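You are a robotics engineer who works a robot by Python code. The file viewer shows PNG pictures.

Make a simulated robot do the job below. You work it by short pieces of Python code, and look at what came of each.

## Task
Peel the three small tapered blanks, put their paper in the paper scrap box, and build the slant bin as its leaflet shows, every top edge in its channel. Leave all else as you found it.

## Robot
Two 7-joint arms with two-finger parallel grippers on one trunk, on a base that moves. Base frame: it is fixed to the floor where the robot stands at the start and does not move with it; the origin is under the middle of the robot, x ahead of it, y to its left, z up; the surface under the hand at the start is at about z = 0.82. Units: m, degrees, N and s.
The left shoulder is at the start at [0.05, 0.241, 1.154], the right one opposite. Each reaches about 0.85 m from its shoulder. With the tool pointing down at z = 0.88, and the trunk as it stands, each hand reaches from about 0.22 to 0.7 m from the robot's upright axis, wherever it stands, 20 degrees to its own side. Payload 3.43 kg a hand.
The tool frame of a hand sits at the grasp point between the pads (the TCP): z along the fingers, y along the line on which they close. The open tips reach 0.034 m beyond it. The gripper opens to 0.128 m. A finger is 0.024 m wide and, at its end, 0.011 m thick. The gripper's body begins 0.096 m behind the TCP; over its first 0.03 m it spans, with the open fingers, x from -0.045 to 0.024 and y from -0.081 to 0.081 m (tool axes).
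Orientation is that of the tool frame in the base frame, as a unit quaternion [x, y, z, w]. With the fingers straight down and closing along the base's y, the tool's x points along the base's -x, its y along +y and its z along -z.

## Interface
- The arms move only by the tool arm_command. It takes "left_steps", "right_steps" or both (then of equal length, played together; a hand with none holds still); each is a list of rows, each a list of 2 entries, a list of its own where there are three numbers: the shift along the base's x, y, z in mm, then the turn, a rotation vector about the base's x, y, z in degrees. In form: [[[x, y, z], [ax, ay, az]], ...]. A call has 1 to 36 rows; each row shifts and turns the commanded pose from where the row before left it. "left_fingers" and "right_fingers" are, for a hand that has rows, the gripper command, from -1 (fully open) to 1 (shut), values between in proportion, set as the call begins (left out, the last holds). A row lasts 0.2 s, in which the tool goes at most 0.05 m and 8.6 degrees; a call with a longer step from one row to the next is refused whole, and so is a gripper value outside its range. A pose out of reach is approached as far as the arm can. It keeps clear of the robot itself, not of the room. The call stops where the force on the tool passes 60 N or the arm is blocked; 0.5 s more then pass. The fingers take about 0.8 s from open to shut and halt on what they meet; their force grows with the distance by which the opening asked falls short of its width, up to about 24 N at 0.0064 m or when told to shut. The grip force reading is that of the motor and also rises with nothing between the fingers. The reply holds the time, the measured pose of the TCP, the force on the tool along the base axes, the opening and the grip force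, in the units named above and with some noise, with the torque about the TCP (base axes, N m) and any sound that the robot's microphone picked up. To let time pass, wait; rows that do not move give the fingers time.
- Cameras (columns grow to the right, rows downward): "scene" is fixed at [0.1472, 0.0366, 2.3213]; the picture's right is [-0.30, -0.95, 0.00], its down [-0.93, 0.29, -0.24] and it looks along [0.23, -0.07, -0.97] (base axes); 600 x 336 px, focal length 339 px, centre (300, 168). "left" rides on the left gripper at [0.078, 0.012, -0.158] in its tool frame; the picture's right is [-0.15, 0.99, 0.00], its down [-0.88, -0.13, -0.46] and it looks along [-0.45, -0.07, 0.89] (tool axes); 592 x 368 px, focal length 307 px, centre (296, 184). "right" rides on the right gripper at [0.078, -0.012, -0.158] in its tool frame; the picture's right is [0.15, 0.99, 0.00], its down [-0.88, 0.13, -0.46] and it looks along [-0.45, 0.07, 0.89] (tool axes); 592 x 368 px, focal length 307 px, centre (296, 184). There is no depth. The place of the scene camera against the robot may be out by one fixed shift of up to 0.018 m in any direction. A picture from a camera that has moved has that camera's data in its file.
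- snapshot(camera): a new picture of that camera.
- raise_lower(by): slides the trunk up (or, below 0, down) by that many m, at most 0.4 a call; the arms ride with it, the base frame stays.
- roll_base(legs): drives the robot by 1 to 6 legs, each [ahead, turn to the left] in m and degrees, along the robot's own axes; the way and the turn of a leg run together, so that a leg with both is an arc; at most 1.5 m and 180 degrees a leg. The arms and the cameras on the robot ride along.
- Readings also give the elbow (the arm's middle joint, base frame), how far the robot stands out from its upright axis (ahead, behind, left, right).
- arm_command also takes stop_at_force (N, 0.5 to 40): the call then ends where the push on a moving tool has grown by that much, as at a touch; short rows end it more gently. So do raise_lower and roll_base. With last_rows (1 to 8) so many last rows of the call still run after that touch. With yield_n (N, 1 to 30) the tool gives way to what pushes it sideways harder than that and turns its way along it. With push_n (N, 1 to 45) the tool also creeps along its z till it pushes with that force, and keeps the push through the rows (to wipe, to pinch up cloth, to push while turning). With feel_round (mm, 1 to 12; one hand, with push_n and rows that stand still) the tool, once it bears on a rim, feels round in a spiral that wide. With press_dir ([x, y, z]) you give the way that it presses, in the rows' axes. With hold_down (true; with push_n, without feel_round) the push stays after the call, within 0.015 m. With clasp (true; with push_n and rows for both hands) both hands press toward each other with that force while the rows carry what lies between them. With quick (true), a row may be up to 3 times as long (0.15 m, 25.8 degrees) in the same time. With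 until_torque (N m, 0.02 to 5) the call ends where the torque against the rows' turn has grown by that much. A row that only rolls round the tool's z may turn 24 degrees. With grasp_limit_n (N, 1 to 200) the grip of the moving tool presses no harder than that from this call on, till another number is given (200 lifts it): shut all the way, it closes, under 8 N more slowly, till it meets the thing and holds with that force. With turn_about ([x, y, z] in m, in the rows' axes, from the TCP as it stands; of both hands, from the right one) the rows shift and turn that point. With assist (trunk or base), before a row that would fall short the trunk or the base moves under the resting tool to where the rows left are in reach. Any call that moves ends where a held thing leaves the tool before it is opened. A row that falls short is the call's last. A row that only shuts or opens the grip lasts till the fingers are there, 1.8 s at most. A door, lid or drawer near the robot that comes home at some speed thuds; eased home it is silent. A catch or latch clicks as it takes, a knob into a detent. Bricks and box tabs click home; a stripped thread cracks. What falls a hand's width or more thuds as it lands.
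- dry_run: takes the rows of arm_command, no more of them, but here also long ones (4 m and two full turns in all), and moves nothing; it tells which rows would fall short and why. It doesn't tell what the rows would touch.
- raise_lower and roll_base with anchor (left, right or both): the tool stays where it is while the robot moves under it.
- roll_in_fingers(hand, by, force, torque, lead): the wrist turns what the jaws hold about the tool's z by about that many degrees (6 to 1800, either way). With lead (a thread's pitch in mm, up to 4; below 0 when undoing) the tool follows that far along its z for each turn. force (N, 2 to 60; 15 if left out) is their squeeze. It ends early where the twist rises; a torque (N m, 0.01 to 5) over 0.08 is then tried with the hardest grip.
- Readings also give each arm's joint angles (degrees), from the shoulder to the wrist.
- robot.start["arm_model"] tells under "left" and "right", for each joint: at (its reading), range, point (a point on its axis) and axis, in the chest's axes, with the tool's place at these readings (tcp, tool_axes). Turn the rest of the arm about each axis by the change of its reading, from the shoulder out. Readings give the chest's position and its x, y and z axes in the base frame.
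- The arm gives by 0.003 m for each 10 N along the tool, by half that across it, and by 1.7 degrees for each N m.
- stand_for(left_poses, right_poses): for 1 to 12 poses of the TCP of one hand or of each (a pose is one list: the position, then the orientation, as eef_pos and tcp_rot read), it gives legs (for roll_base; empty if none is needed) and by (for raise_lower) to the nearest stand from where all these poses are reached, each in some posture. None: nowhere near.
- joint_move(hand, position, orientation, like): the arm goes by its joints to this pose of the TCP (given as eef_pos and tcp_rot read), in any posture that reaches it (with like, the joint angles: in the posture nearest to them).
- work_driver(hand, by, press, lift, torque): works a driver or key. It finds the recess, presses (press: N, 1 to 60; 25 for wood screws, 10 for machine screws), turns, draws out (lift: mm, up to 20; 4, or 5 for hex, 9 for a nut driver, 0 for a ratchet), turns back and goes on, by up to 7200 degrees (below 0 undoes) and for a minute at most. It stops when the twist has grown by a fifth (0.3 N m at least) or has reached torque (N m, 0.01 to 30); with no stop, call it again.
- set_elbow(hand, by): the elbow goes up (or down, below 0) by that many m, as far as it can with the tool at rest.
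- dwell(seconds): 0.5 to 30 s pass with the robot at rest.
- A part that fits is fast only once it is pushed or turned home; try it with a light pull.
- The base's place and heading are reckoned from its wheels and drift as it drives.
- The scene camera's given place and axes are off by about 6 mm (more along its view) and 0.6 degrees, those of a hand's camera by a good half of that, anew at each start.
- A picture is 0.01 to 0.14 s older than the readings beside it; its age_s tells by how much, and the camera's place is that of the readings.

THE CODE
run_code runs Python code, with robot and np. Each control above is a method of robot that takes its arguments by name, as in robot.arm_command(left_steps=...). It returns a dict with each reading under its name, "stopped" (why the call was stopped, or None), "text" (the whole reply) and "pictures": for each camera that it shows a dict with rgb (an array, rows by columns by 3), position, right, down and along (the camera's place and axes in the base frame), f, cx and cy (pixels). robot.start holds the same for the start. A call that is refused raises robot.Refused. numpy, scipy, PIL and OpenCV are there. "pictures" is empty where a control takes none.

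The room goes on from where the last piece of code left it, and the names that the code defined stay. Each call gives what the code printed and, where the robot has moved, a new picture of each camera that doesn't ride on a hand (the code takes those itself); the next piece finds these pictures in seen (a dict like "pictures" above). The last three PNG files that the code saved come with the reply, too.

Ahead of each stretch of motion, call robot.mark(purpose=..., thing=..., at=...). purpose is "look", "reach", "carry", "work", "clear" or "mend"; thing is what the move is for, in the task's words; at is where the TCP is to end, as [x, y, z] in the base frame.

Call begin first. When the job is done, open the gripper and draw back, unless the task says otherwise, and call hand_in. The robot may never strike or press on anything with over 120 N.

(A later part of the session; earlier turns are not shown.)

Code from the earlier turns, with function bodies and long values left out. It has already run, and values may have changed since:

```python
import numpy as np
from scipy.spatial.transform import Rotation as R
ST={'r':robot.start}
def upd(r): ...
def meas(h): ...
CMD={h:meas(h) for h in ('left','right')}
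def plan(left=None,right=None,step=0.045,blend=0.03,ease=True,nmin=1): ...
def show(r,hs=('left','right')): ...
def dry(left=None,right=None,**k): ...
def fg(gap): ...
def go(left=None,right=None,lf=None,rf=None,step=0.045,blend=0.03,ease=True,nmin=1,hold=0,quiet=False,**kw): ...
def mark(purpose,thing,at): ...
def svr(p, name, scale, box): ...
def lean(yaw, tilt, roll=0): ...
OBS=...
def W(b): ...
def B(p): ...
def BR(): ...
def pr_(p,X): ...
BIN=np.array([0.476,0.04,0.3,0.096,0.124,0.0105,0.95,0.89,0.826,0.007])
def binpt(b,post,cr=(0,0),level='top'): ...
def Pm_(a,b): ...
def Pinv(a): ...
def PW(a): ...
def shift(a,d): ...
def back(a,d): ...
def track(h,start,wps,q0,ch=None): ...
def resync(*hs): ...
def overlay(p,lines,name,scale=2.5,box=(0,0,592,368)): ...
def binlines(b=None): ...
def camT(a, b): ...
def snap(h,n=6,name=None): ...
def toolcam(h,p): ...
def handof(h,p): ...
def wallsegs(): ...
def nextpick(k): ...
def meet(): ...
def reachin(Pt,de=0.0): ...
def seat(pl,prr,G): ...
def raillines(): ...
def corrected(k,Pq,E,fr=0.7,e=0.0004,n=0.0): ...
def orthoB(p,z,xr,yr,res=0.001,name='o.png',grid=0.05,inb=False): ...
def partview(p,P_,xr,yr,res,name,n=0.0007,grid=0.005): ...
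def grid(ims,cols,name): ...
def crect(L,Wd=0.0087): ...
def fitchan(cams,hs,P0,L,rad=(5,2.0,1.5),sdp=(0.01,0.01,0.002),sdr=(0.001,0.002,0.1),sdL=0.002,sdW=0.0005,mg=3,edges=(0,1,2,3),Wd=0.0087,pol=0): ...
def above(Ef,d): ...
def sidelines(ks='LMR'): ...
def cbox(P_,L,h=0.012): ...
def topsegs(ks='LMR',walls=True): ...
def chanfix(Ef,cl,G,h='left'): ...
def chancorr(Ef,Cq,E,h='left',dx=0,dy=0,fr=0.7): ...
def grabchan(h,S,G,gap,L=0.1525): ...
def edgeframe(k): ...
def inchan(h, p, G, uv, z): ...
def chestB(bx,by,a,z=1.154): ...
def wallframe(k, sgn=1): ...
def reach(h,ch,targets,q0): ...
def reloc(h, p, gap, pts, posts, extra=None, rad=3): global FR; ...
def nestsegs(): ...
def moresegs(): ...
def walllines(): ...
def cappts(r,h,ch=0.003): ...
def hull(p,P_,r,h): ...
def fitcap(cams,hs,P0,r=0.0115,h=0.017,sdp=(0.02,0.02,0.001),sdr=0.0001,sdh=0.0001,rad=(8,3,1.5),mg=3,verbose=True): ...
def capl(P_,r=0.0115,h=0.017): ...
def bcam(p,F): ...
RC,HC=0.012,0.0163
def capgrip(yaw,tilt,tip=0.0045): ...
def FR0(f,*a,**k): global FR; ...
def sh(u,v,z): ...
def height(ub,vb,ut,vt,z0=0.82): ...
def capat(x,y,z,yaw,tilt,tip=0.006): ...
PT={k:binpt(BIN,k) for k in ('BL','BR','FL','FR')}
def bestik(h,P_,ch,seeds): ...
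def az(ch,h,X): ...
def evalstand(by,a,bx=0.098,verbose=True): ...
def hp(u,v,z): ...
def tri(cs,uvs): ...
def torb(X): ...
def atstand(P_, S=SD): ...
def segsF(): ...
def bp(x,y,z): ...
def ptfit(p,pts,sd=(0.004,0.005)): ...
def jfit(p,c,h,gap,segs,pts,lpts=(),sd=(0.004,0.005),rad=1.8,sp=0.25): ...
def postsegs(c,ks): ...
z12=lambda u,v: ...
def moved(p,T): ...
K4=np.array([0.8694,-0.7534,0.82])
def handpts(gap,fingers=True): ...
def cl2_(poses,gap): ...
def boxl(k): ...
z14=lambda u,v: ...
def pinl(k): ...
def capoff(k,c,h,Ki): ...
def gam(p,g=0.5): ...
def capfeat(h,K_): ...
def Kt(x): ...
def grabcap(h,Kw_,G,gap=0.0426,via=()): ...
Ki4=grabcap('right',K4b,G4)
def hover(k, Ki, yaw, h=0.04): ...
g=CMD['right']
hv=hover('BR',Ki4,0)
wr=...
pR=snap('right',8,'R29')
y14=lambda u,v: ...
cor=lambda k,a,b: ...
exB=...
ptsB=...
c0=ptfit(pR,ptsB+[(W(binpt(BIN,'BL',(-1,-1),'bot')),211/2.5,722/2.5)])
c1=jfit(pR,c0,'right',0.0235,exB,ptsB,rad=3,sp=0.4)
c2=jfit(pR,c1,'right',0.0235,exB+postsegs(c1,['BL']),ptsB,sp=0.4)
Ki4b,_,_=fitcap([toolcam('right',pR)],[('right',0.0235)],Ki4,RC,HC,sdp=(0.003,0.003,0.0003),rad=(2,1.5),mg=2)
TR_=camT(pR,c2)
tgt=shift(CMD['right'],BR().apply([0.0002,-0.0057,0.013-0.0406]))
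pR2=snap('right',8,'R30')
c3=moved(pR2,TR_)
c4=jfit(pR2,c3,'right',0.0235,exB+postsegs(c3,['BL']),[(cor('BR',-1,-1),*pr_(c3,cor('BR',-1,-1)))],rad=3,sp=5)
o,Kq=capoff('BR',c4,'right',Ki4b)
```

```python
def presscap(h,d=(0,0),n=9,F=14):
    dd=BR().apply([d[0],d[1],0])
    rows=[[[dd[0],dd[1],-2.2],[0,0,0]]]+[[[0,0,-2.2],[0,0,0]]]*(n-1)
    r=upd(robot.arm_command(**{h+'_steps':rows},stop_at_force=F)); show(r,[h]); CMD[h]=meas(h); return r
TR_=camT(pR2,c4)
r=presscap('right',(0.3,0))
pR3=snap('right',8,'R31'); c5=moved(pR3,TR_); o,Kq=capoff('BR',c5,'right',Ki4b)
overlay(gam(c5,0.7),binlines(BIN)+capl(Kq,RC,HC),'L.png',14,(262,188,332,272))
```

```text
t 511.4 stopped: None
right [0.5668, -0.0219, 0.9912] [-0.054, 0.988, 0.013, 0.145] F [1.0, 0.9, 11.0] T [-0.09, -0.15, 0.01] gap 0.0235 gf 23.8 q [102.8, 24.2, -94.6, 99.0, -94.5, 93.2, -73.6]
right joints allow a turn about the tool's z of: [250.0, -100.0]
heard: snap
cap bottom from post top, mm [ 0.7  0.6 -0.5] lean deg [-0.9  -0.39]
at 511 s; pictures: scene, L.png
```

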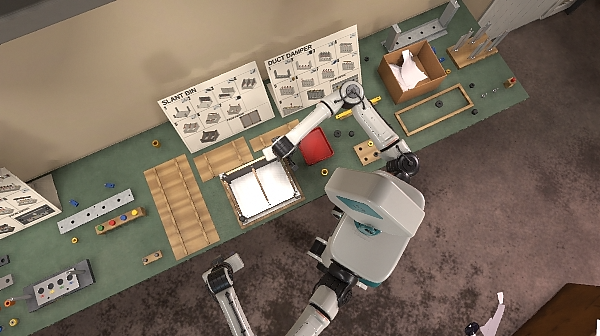

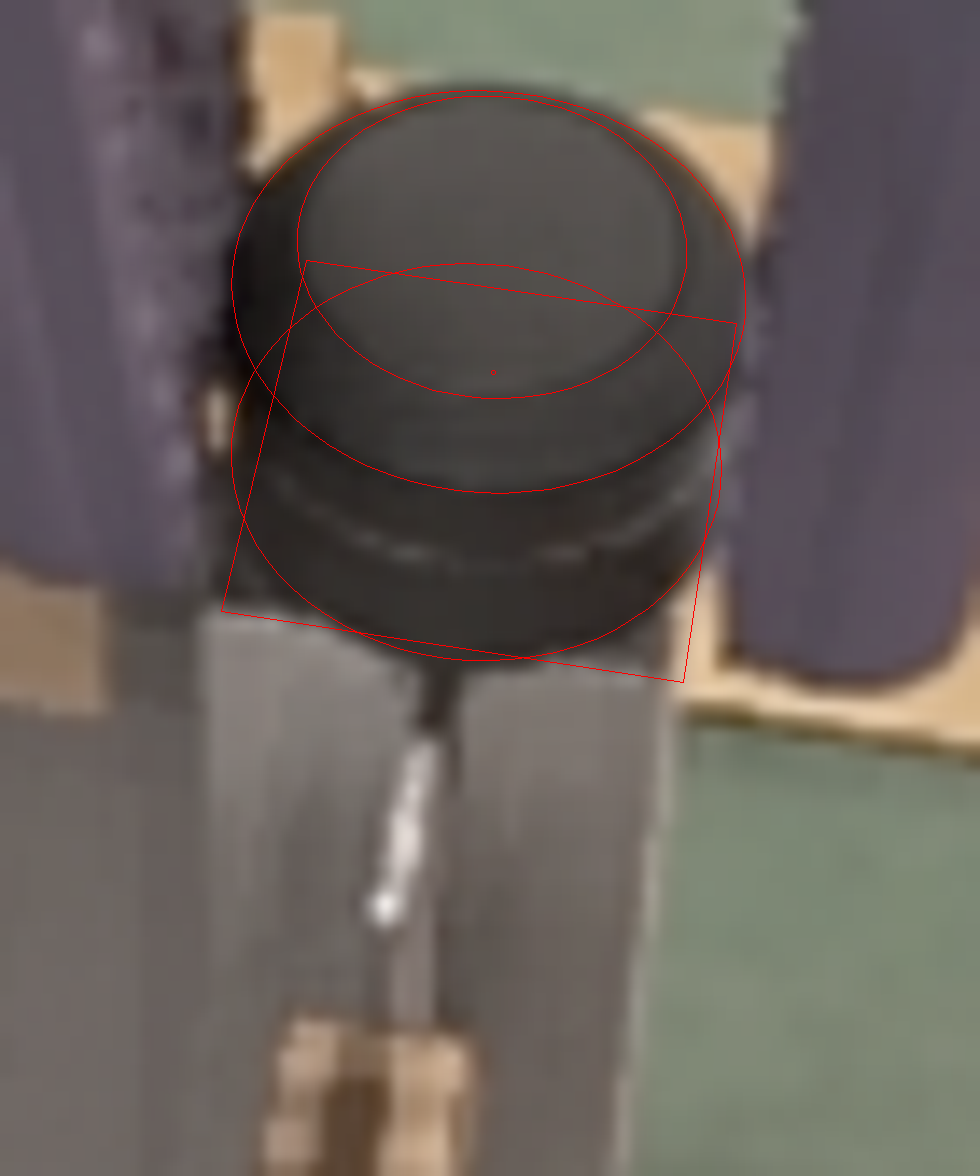

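```python
K2=np.array([0.526,-0.449,0.82])
print(B(sh(80,937,0.828))-B(sh(285,622,0.834))+[0.6663,-0.6758,0.834], B(sh(942,783,0.828))-B(sh(232,345,0.828))+K4)
up=shift(CMD['right'],[0,0,0.035])
for yaw,tilt in ((0,0),(-30,0),(-60,5),(20,0)):
    G=capgrip(yaw,tilt,0.0045); g=PW((K2+G[0],G[1]))
    w=[up,(W([0.56,-0.25,1.01]),g[1]),back(g,0.05),g]
    print(yaw,tilt); dry(right=w); q=track('right',CMD['right'],w,ST['r']['right_joint angles'])
    hv=hover('FR',Pinv(G),20); w2=[back(g,0.06),(W([0.47,-0.25,0.97]),hv[1]),hv,shift(hv,[0,0,-0.04])]
    dry(right=w+w2); track('right',g,w2,q)
```

```text
[ 0.5187 -0.449   0.828 ] [ 0.3763 -1.0424  0.82  ]
0 0
12 every row is in reach
right err 0.0000 margin 8 [  91.   97.  -96.  136.  -94.   87. -109.] end [  82.   97.  -97.  135. -100.   79. -109.] elbow [ 0.41 -0.72  1.16]
22 every row is in reach
right err 0.0000 margin 6 [  85.   84.  -80.  138.  -87.   93. -100.] end [102.  14. -99. 111. -81.  80. -73.] elbow [ 0.54 -0.33  1.22]
-30 0
13 every row is in reach
right err 0.0000 margin 8 [ 91.  98. -96. 136. -94.  87. -79.] end [  83.   97.  -98.  135. -100.   79.  -79.] elbow [ 0.41 -0.72  1.16]
24 every row is in reach
right err 0.0000 margin 6 [ 84.  85. -80. 138. -87.  93. -81.] end [ 103.   14. -100.  111.  -81.   80.  -73.] elbow [ 0.54 -0.33  1.22]
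-60 5
16 every row is in reach
right err 0.0000 margin 6 [  95.   93. -100.  138.  -98.   90.  -43.] end [  86.   93. -101.  137. -105.   83.  -43.] elbow [ 0.43 -0.71  1.15]
31 every row is in reach
right err 0.0000 margin 3 [ 87.  80. -83. 141. -91.  96. -55.] end [ 105.   12. -101.  114.  -84.   79.  -68.] elbow [ 0.54 -0.33  1.23]
20 0
12 every row is in reach
right err 0.0000 margin 8 [  90.   97.  -95.  136.  -94.   87. -129.] end [  82.   97.  -97.  135. -100.   79. -129.] elbow [ 0.41 -0.72  1.16]
22 every row is in reach
right err 0.0000 margin 6 [  84.   84.  -80.  138.  -87.   93. -113.] end [102.  14. -99. 111. -81.  80. -73.] elbow [ 0.54 -0.33  1.22]
at 511 s; pictures: scene
```

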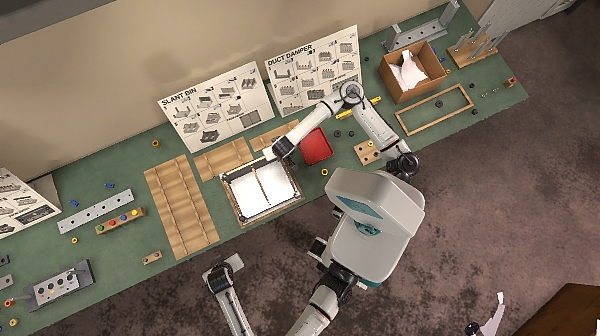

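```python
K2=np.array([0.522,-0.449,0.82]); G2k=capgrip(0,0,0.0045); g=PW((K2+G2k[0],G2k[1]))
mark('clear','cap',up[0])
r=upd(robot.arm_command(right_steps=[[[0,0,4.5],[0,0,0]]],right_fingers=fg(0.042))); show(r,['right'])
```

```text
t 512.0 stopped: None
right [0.568, -0.0206, 0.9888] [-0.055, 0.988, 0.009, 0.144] F [0.0, -1.0, 0.2] T [0.02, 0.04, 0.01] gap 0.0416 gf 0.0 q [102.7, 24.0, -94.8, 98.9, -94.4, 93.4, -73.6]
right joints allow a turn about the tool's z of: [250.0, -90.0]
at 512 s; pictures: scene
```

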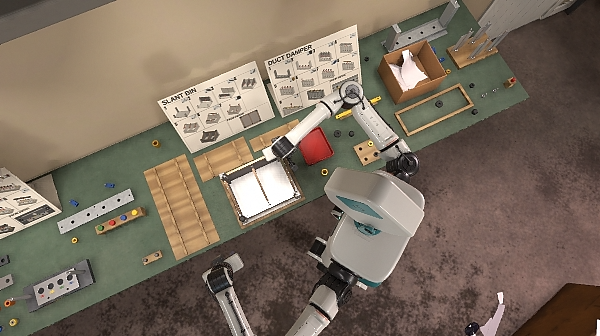

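```python
resync('right'); up=shift(CMD['right'],[0,0,0.04])
w=[up,(W([0.555,-0.25,1.01]),g[1]),back(g,0.05)]
print(cl2_(plan(None,w)[0]['right'],0.042))
mark('reach','cap',g[0])
r=go(right=w)
pR=snap('right',8,'R32')
K2w,_,_=fitcap([pR],[('right',0.0416)],PW((K2,R.identity())),RC,HC,sdp=(0.02,0.02,0.0005),rad=(12,4,1.5)); print(B(K2w[0]))
overlay(pR,capl(K2w,RC,HC),'R.png',2.5)
```

```text
right cmd-meas mm [-1.2 -1.3  2.4] deg [ 0.48 -0.09 -0.05]
{'postBR': 0.015, 'backwall': 0.022, 'sideR': 0.026}
t 514.7 stopped: None
right [0.5704, -0.38, 0.9098] [-0.056, 0.998, 0.003, -0.002] F [0.3, 0.2, 0.0] T [0.08, 0.02, 0.03] gap 0.0416 gf 0.0 q [90.2, 99.7, -91.8, 136.9, -91.0, 88.6, -110.6]
right joints allow a turn about the tool's z of: [280.0, -60.0]
d [5.1 5.1 0.1] r 0.0124 h 0.0163 n [48] mad 0.09
[ 0.5276 -0.4445  0.8201]
at 515 s; pictures: scene, R.png
```

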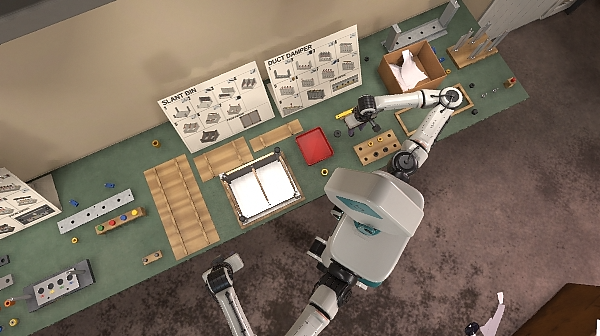

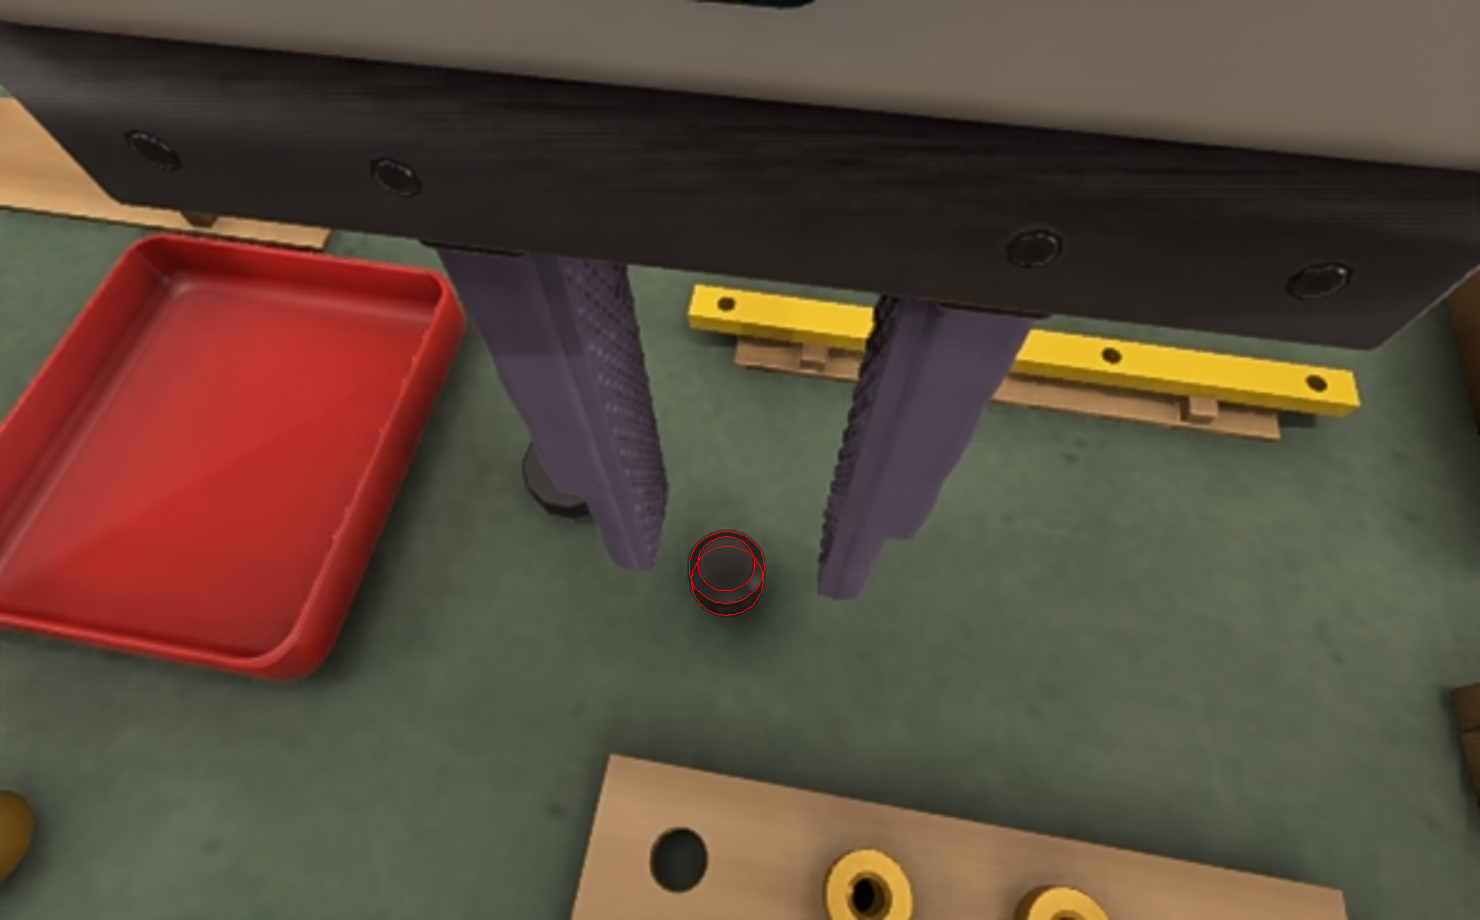

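```python
resync('right')
Ki2=grabcap('right',K2w,G2k,0.0416)
```

```text
right cmd-meas mm [ 0.4  0.1 -1.3] deg [-0.33 -0.25 -0.04]
cmd-meas [0. 0. 0.]
t 517.1 stopped: None
right [0.5748, -0.3748, 0.8594] [-0.058, 0.998, 0.0, 0.003] F [-0.2, -0.3, 1.1] T [0.01, 0.02, 0.01] gap 0.0416 gf 0.0 q [83.6, 96.6, -97.4, 134.8, -99.6, 79.6, -108.8]
right joints allow a turn about the tool's z of: [280.0, -60.0]
d [-1.5  1.1 -0.2] r 0.0124 h 0.0163 n [41] mad 0.1
offset [1.4936 1.0947 0.2029]
t 517.8 stopped: None
right [0.5748, -0.3748, 0.8593] [-0.058, 0.998, 0.0, 0.003] F [-0.7, 0.0, -0.5] T [0.02, -0.01, -0.02] gap 0.0239 gf 23.9 q [83.6, 96.6, -97.5, 134.8, -99.6, 79.6, -108.8]
right joints allow a turn about the tool's z of: [280.0, -60.0]
d [-0.  -1.3 -0.1] r 0.0124 h 0.0163 n [25] mad 0.1
offset [ 1.5182 -0.2537  0.2738]
at 518 s; pictures: scene, R.png
```

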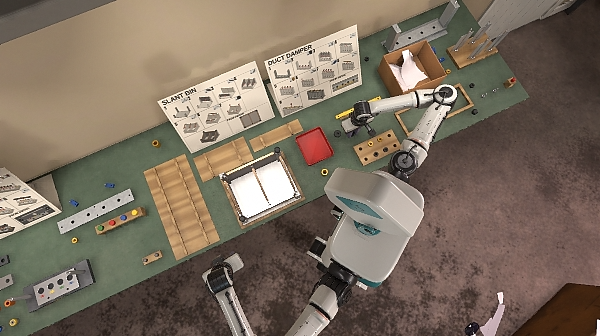

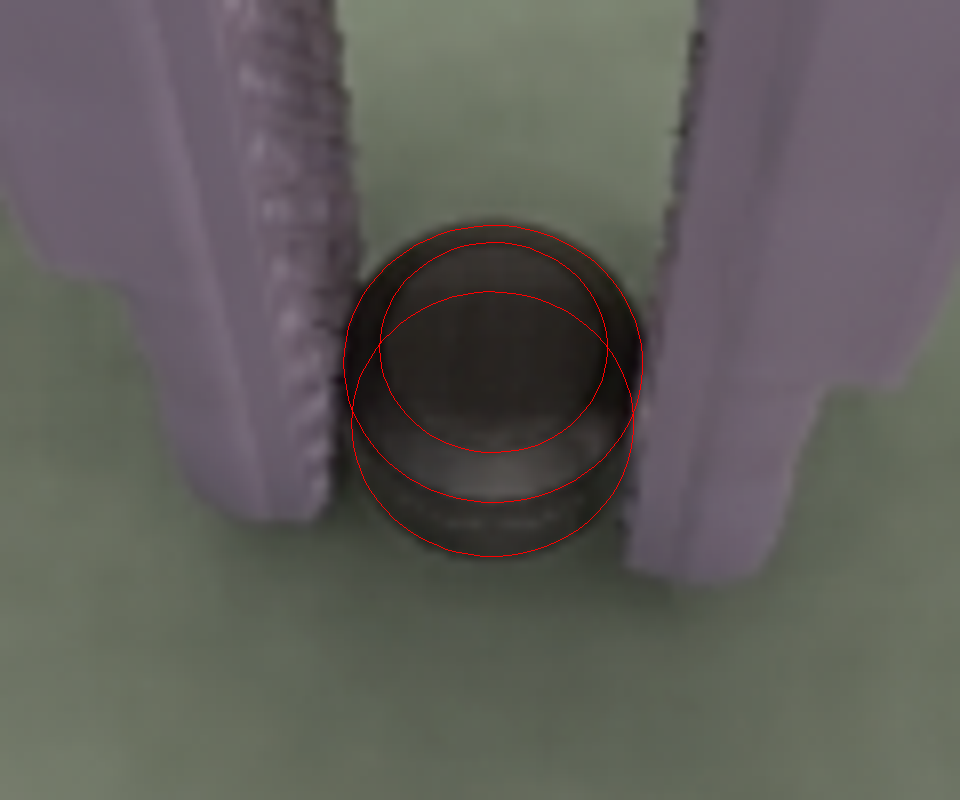

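```python
hv=hover('FR',Ki2,0,0.045); Tc=camT(pR2,c4); p_=Pm_(Pinv(Tc),hv); print((p_[0]-hv[0])*1000)
hv=(np.array([p_[0][0],p_[0][1],hv[0][2]]),hv[1])
w=[shift(CMD['right'],[0,0,0.07]),(W([0.46,-0.24,0.985]),hv[1]),shift(hv,[0,0,0.006]),hv]
print(cl2_(plan(None,w)[0]['right'],0.024)); dry(right=w)
mark('carry','cap',hv[0])
r=go(right=w,hold=1)
pR=snap('right',8,'R33')
overlay(pR,binlines(BIN)+walllines()+sidelines(),'R.png',2.5); svr(gam(pR,0.7),'L.png',14,(262,188,332,272))
```

```text
[ 0.4204 -1.0567 -0.6485]
{'bench': 0.027, 'sideR': 0.0}
12 every row is in reach
t 520.7 stopped: None
right [0.3882, -0.0383, 0.9773] [-0.056, 0.998, 0.0, 0.001] F [-0.9, -0.6, 0.2] T [0.02, 0.01, 0.01] gap 0.0239 gf 23.5 q [101.5, 14.9, -89.8, 110.0, -78.4, 89.3, -52.8]
right joints allow a turn about the tool's z of: [280.0, -120.0]
at 521 s; pictures: scene, R.png, L.png
```

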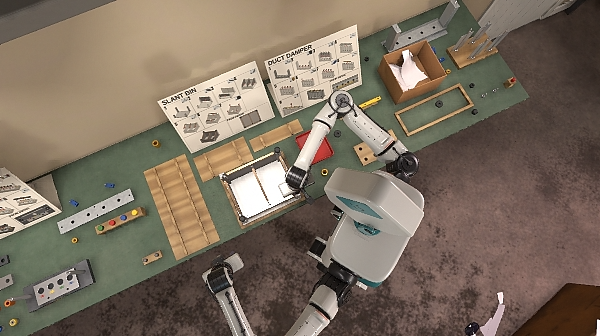

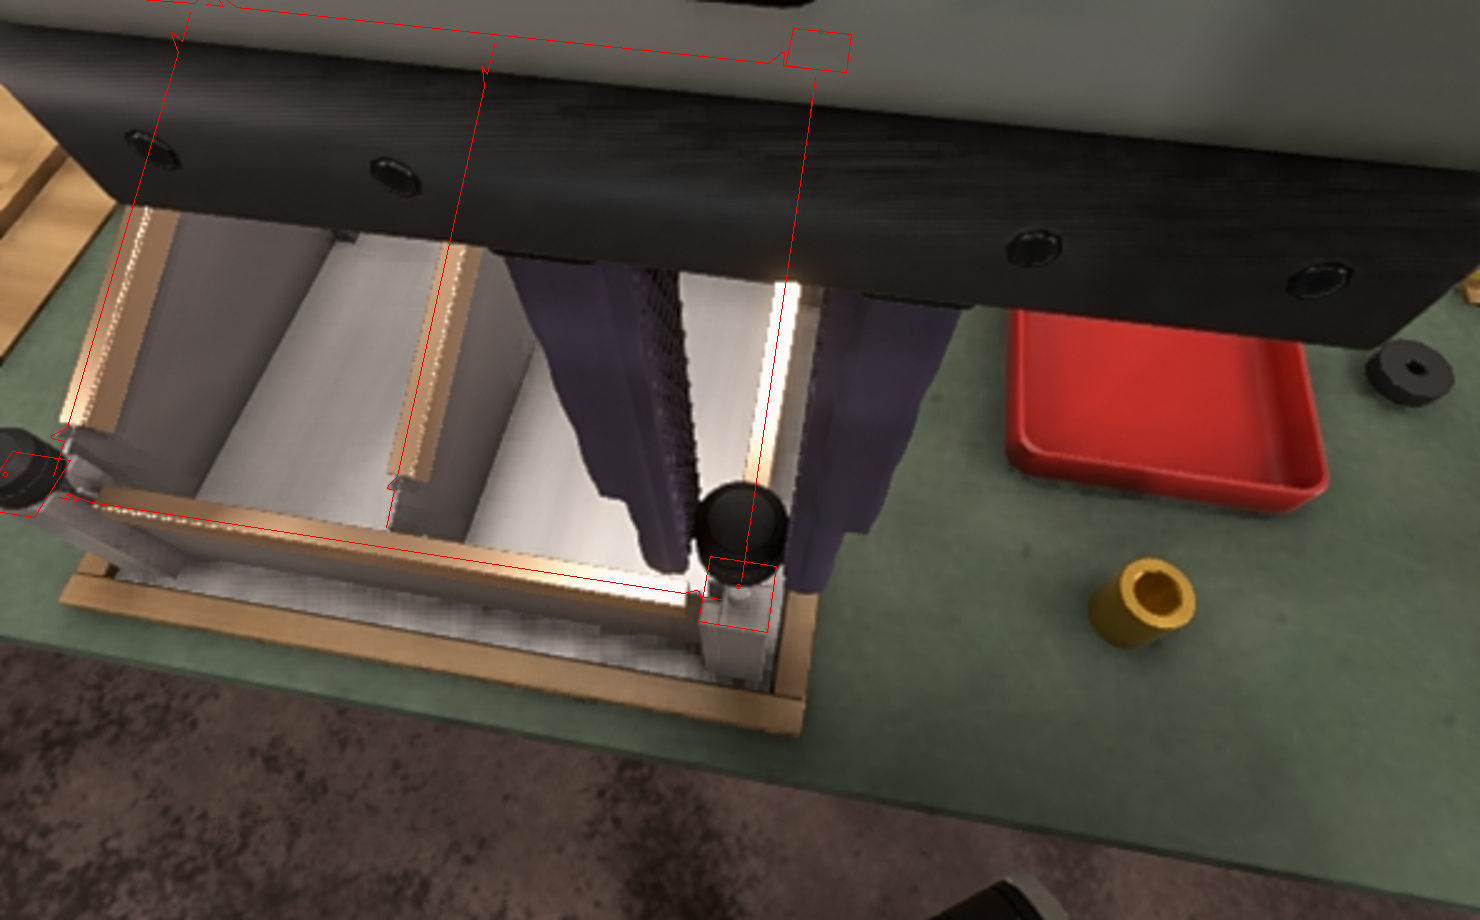

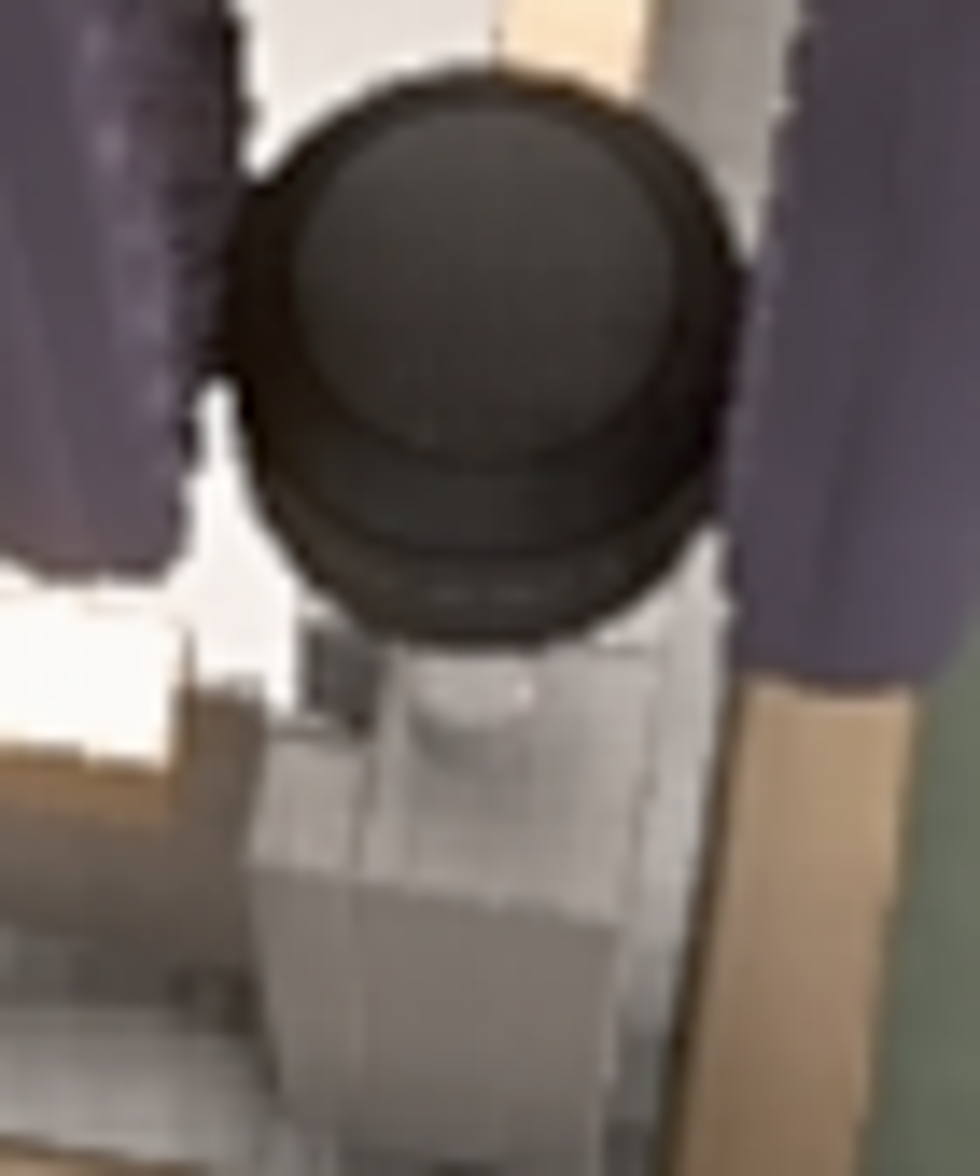

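```python
exF=[(bp(-0.0955,-0.10,0.825),bp(-0.0955,0.10,0.825),16,(0.05,0.95)),(bp(-0.05,-0.0007,0.825),bp(0.03,-0.0007,0.825),10,(0.05,0.95)),(bp(-0.05,0.124,0.825),bp(0.08,0.124,0.825),12,(0.05,0.95))]
ptsF=[(cor('FR',-1,1),*y14(248,862)),(cor('FR',-1,-1),*y14(622,928))]
c0=moved(pR,Tc)
c1=jfit(pR,c0,'right',0.024,exF,ptsF,rad=3,sp=0.3)
c2=jfit(pR,c1,'right',0.024,exF+[(cor('FR',-1,1),cor('FR',-1,-1),6,(0.1,0.9))],ptsF,sp=0.3)
Ki2b,_,_=fitcap([toolcam('right',pR)],[('right',0.024)],Ki2,RC,HC,sdp=(0.003,0.003,0.0003),rad=(2,1.5),mg=2)
for c in (pR,c0,c1,c2): o,Kq=capoff('FR',c,'right',Ki2b)
overlay(c2,binlines(BIN)+walllines()+sidelines()+[np.array([a,b]) for a,b,_,_ in exF]+capl(PW((PT['FL'],R.identity())),RC,HC),'R.png',2.5); overlay(gam(c2,0.7),binlines(BIN)+pinl('FR')+capl(Kq,RC,HC),'L.png',14,(262,188,332,272))
print((CMD['right'][0]-meas('right')[0])*1000)
```

```text
shift [0.6 0.1 3.2] [ 0.12  0.16 -0.67] [0.1, 0.1, -0.1] [[0.2, -0.0], [-0.2, 0.1]] []
shift [0.6 0.  3.2] [ 0.11  0.15 -0.61] [0.1, 0.1, -0.1, -0.1] [[0.2, 0.0], [-0.2, 0.2]] []
d [-0.1 -0.  -0.1] r 0.0123 h 0.0163 n [27] mad 0.1
cap bottom from post top, mm [ 0.3 -0.8 43.5] lean deg [-0.08  0.08]
cap bottom from post top, mm [ 0.1  0.2 44.1] lean deg [-0.22  0.26]
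cap bottom from post top, mm [ 0.5 -0.5 46.5] lean deg [0.02 0.27]
cap bottom from post top, mm [ 0.4 -0.6 46.6] lean deg [0.01 0.25]
[-0.3461  1.0633  0.9754]
at 521 s; pictures: R.png, L.png
```

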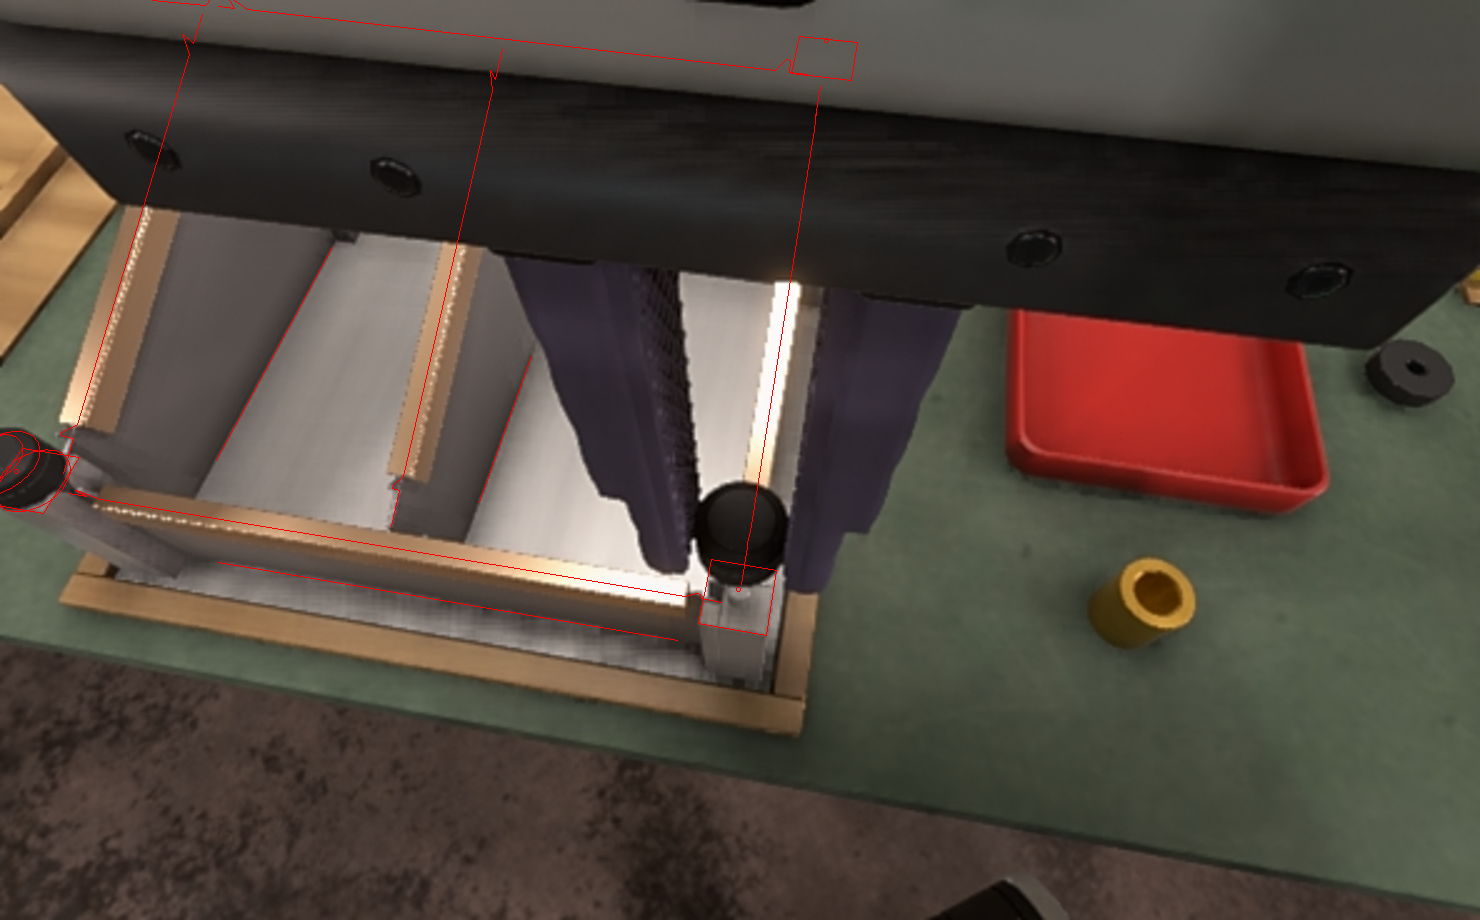

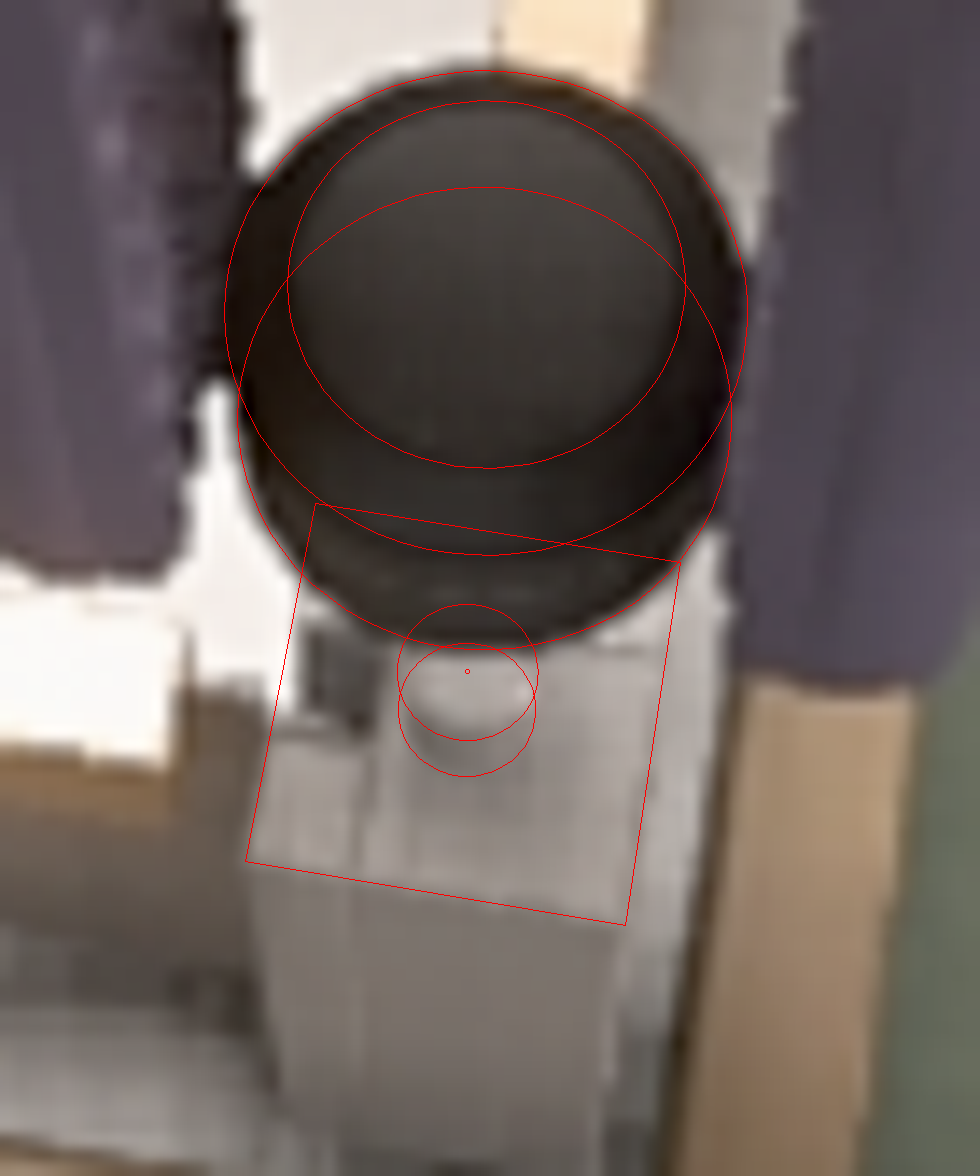

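```python
TR_=camT(pR,c2)
tgt=shift(CMD['right'],BR().apply([-0.0006,0.0005,0.013-0.0458]))
mark('work','cap',tgt[0]-[0,0,0.013])
r=go(right=[tgt],step=0.014)
pR2=snap('right',8,'R34'); c3=moved(pR2,TR_); capoff('FR',c3,'right',Ki2b)
c4=jfit(pR2,c3,'right',0.024,exF+[(cor('FR',-1,1),cor('FR',-1,-1),6,(0.1,0.9))],[(cor('FR',-1,-1),*pr_(c3,cor('FR',-1,-1)))],rad=2.5,sp=5); o,Kq=capoff('FR',c4,'right',Ki2b)
overlay(gam(c4,0.7),binlines(BIN),'L.png',14,(262,188,332,272)); svr(gam(pR2,0.7),'R.png',14,(262,188,332,272))
print((CMD['right'][0]-meas('right')[0])*1000)
```

```text
t 521.8 stopped: None
right [0.3868, -0.0371, 0.9451] [-0.056, 0.998, 0.0, 0.001] F [0.2, 0.0, -0.2] T [0.0, -0.03, -0.02] gap 0.0239 gf 24.2 q [98.4, 14.7, -92.8, 110.8, -82.6, 86.7, -52.1]
right joints allow a turn about the tool's z of: [270.0, -120.0]
cap bottom from post top, mm [ 1.  -1.4 13.8] lean deg [0.07 0.42]
shift [-1.   0.6  2.2] [-0.06  0.23 -0.58] [-0.0, -0.0, 0.0, -0.0] [[-2.0, 1.2]] []
cap bottom from post top, mm [ 0.1 -0.2 12.9] lean deg [-0.09  0.31]
[0.402  0.2935 0.3754]
at 522 s; pictures: scene, L.png, R.png
```

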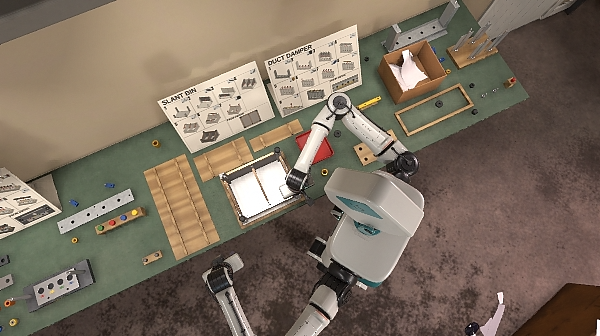

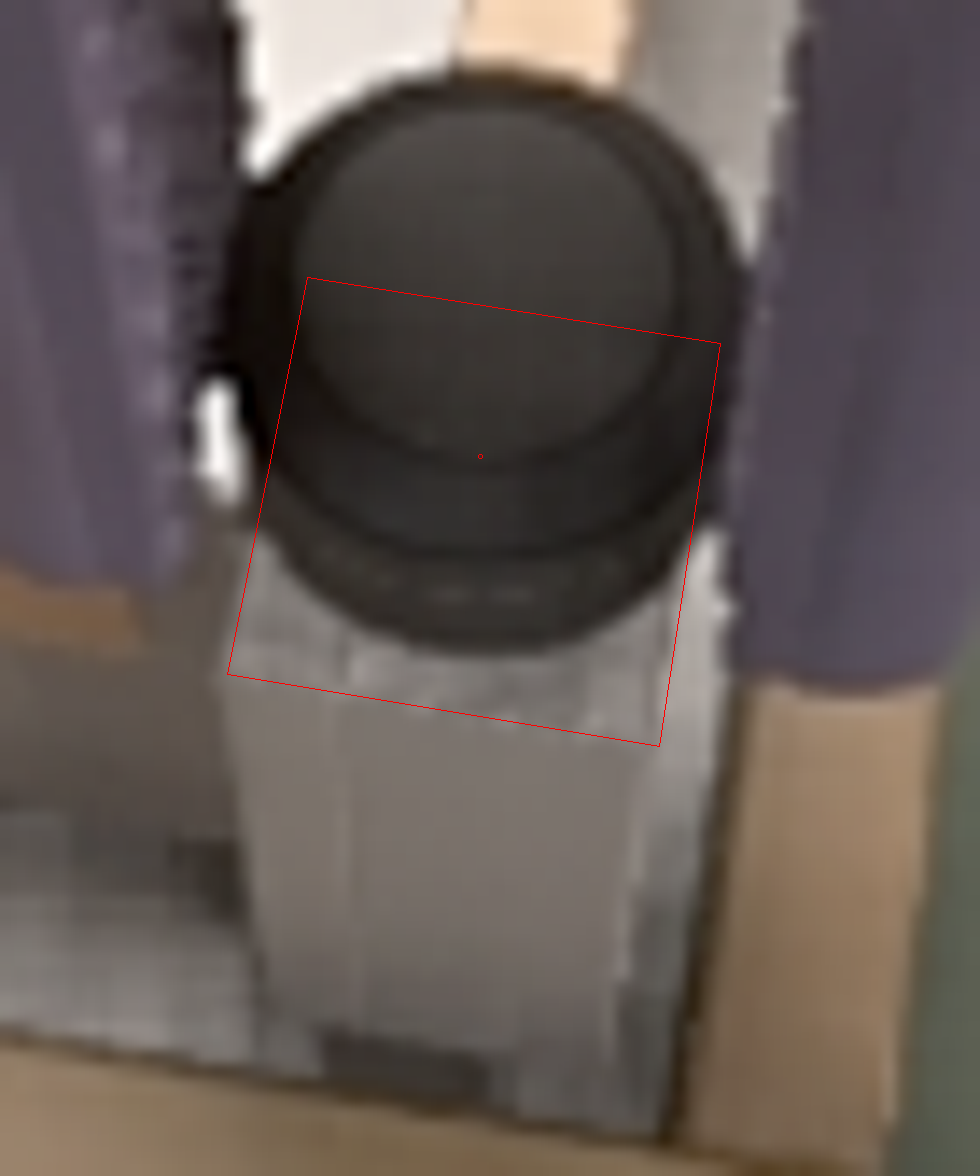

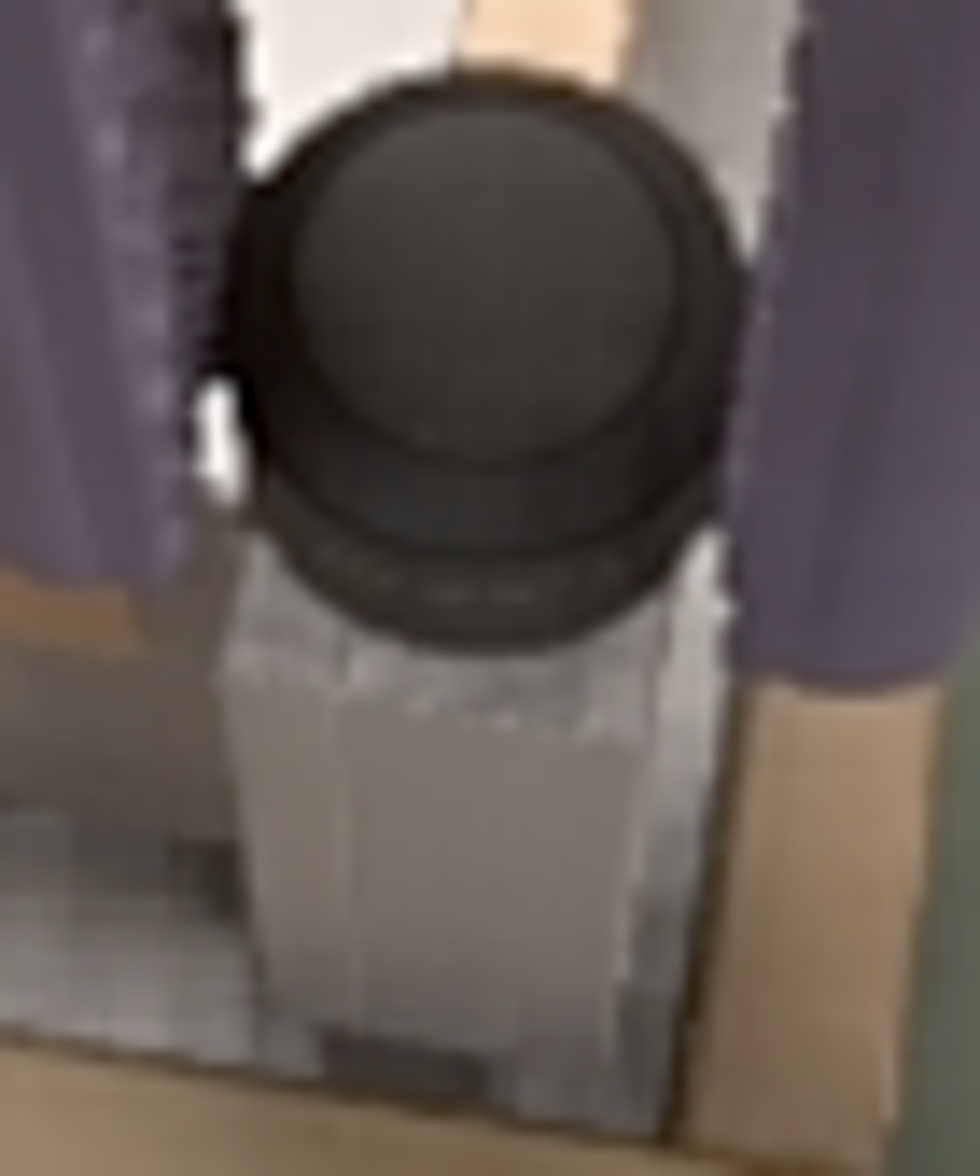

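```python
TR_=camT(pR2,c4)
r=presscap('right',(-0.1,0.5))
pR3=snap('right',8,'R35'); c5=moved(pR3,TR_); o,Kq=capoff('FR',c5,'right',Ki2b)
overlay(gam(c5,0.7),binlines(BIN)+capl(Kq,RC,HC),'L.png',14,(262,188,332,272))
```

```text
t 524.3 stopped: stopped in row 9 (right hand): the force on the tool changed by as much as was asked; the commanded pose now lies on the row's line, as far along as the tool got
right [0.3873, -0.038, 0.9322] [-0.057, 0.998, 0.001, 0.004] F [0.6, 0.6, 0.9] T [-0.01, -0.05, -0.01] gap 0.0239 gf 24.1 q [97.3, 14.6, -93.9, 111.3, -84.5, 85.6, -51.5]
right joints allow a turn about the tool's z of: [270.0, -120.0]
heard: snap
stopped in row 9 (right hand): the force on the tool changed by as much as was asked; the commanded pose now lies on the row's line, as far along as the tool got
cap bottom from post top, mm [0.2 0.8 1.9] lean deg [-0.42 -0.04]
at 524 s; pictures: scene, L.png
```

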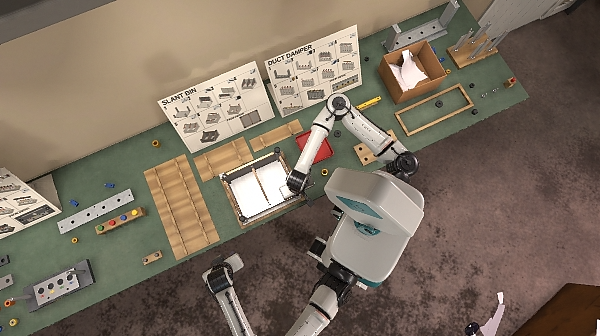

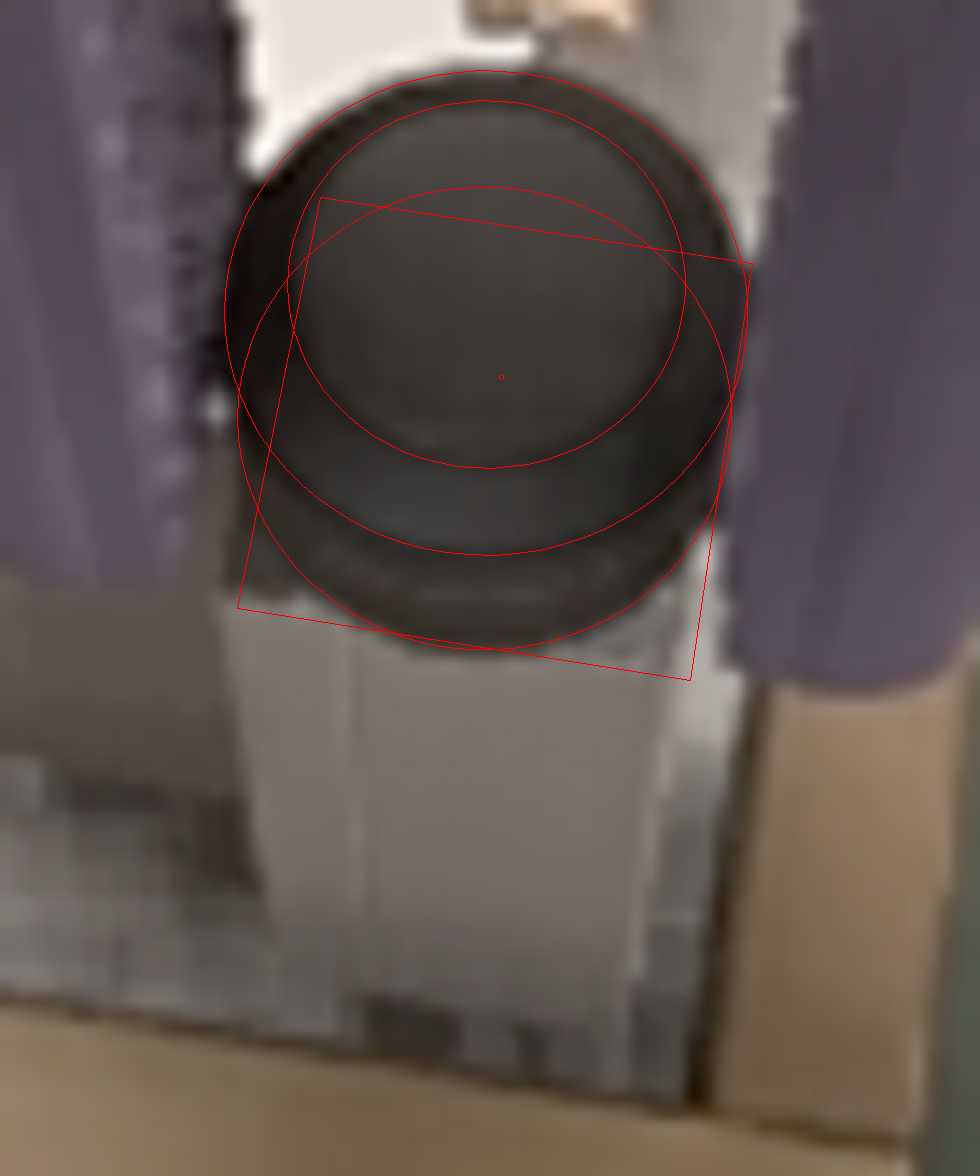

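```python
off=K4-B(sh(232,345,0.828))*[1,1,0]-[0,0,0.82]
o2=B(K2w[0])*[1,1,0]-B(sh(80,937,0.828))*[1,1,0]; print(off,o2)
K3=B(sh(942,783,0.828))*[1,1,0]+[-0.025,-0.017,0.82]; print(K3)
print('frame corners',[(B(sh(u,v,0.835))+[-0.025,-0.017,0]).round(3) for u,v in ((938,735),(838,580),(478,953),(380,795))])
OBS['frame']=((0.39,-1.04,0.82),(0.54,-0.69,0.84)); OBS['block']=((0.37,-0.63,0.82),(0.475,-0.405,0.875)); OBS['tray']=((0.47,-0.36,0.82),(0.64,-0.19,0.85)); OBS['sleeve2']=((0.40,-0.26,0.82),(0.44,-0.22,0.87))
up=shift(CMD['right'],[0,0,0.035])
for yaw,tilt in ((-80,23),(-60,23),(-100,23)):
    G=capgrip(yaw,tilt,0.0075); g=PW((K3+G[0],G[1]))
    for mid in ([(0.52,-0.27,0.96,-5,5),(0.56,-0.48,0.94,-25,8),(0.50,-0.74,0.94,-55,15)],):
        w=[up]+[(W(m[:3]),BR()*lean(m[3],m[4])) for m in mid]+[back(g,0.07),g]
        print(yaw,tilt,cl2_(plan(None,w)[0]['right'],0.04)); dry(right=w); q=track('right',CMD['right'],w,ST['r']['right_joint angles'])
```

```text
[-0.0304 -0.0365  0.    ] [-0.0148 -0.0208  0.    ]
[ 0.3817 -1.0229  0.82  ]
frame corners [array([ 0.412, -1.034,  0.835]), array([ 0.539, -1.03 ,  0.835]), array([ 0.4  , -0.675,  0.835]), array([ 0.525, -0.667,  0.835])]
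-80 23 {'postFR': 0.019, 'bench': 0.003, 'frontwall': 0.026, 'sideR': 0.0, 'box': 0.023, 'frame': 0.0}
26 right hand would fall short: row 19, 20, 21, 22, 23, 24, 25, 26 (row 19: joint 2, 6 at its end (1 is at the shoulder); short by 0.019 m and 2.0 degrees; another posture of the arm reaches the last pose; with assist the robot looks for a place from which the rows are in reach)
right err 0.0294 margin 2 [  81.  145.  -86.  124.  -99.   79. -110.] end [ 147.  145.  -71.   78. -162.   98. -164.] elbow [ 0.25 -0.69  0.95]
-60 23 {'postFR': 0.019, 'bench': 0.003, 'frontwall': 0.026, 'sideR': 0.0, 'box': 0.025, 'frame': 0.0}
26 right hand would fall short: row 19, 20, 21, 22, 23, 24, 25, 26 (row 19: joint 2, 6 at its end (1 is at the shoulder); short by 0.033 m and 1.0 degrees; another posture of the arm reaches the last pose; with assist the robot looks for a place from which the rows are in reach)
right err 0.0388 margin 2 [ 106.  145.  -89.  124. -110.  100. -118.] end [ 124.  145.  -80.   69. -132.   86. -170.] elbow [ 0.19 -0.72  1.02]
-100 23 {'postFR': 0.019, 'bench': 0.003, 'frontwall': 0.026, 'sideR': 0.0, 'box': 0.023, 'frame': 0.0}
26 right hand would fall short: row 20, 21, 22, 24, 25, 26 (row 20: joint 2, 6 at its end (1 is at the shoulder); short by 0.035 m and 6.0 degrees; another posture of the arm reaches the last pose; with assist the robot looks for a place from which the rows are in reach)
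right err 0.0154 margin 2 [  98.  145.  -88.  123. -107.   93. -112.] end [ 141.  145.  -80.   79. -161.   99. -136.] elbow [ 0.23 -0.7   0.97]
at 524 s; pictures: scene
```

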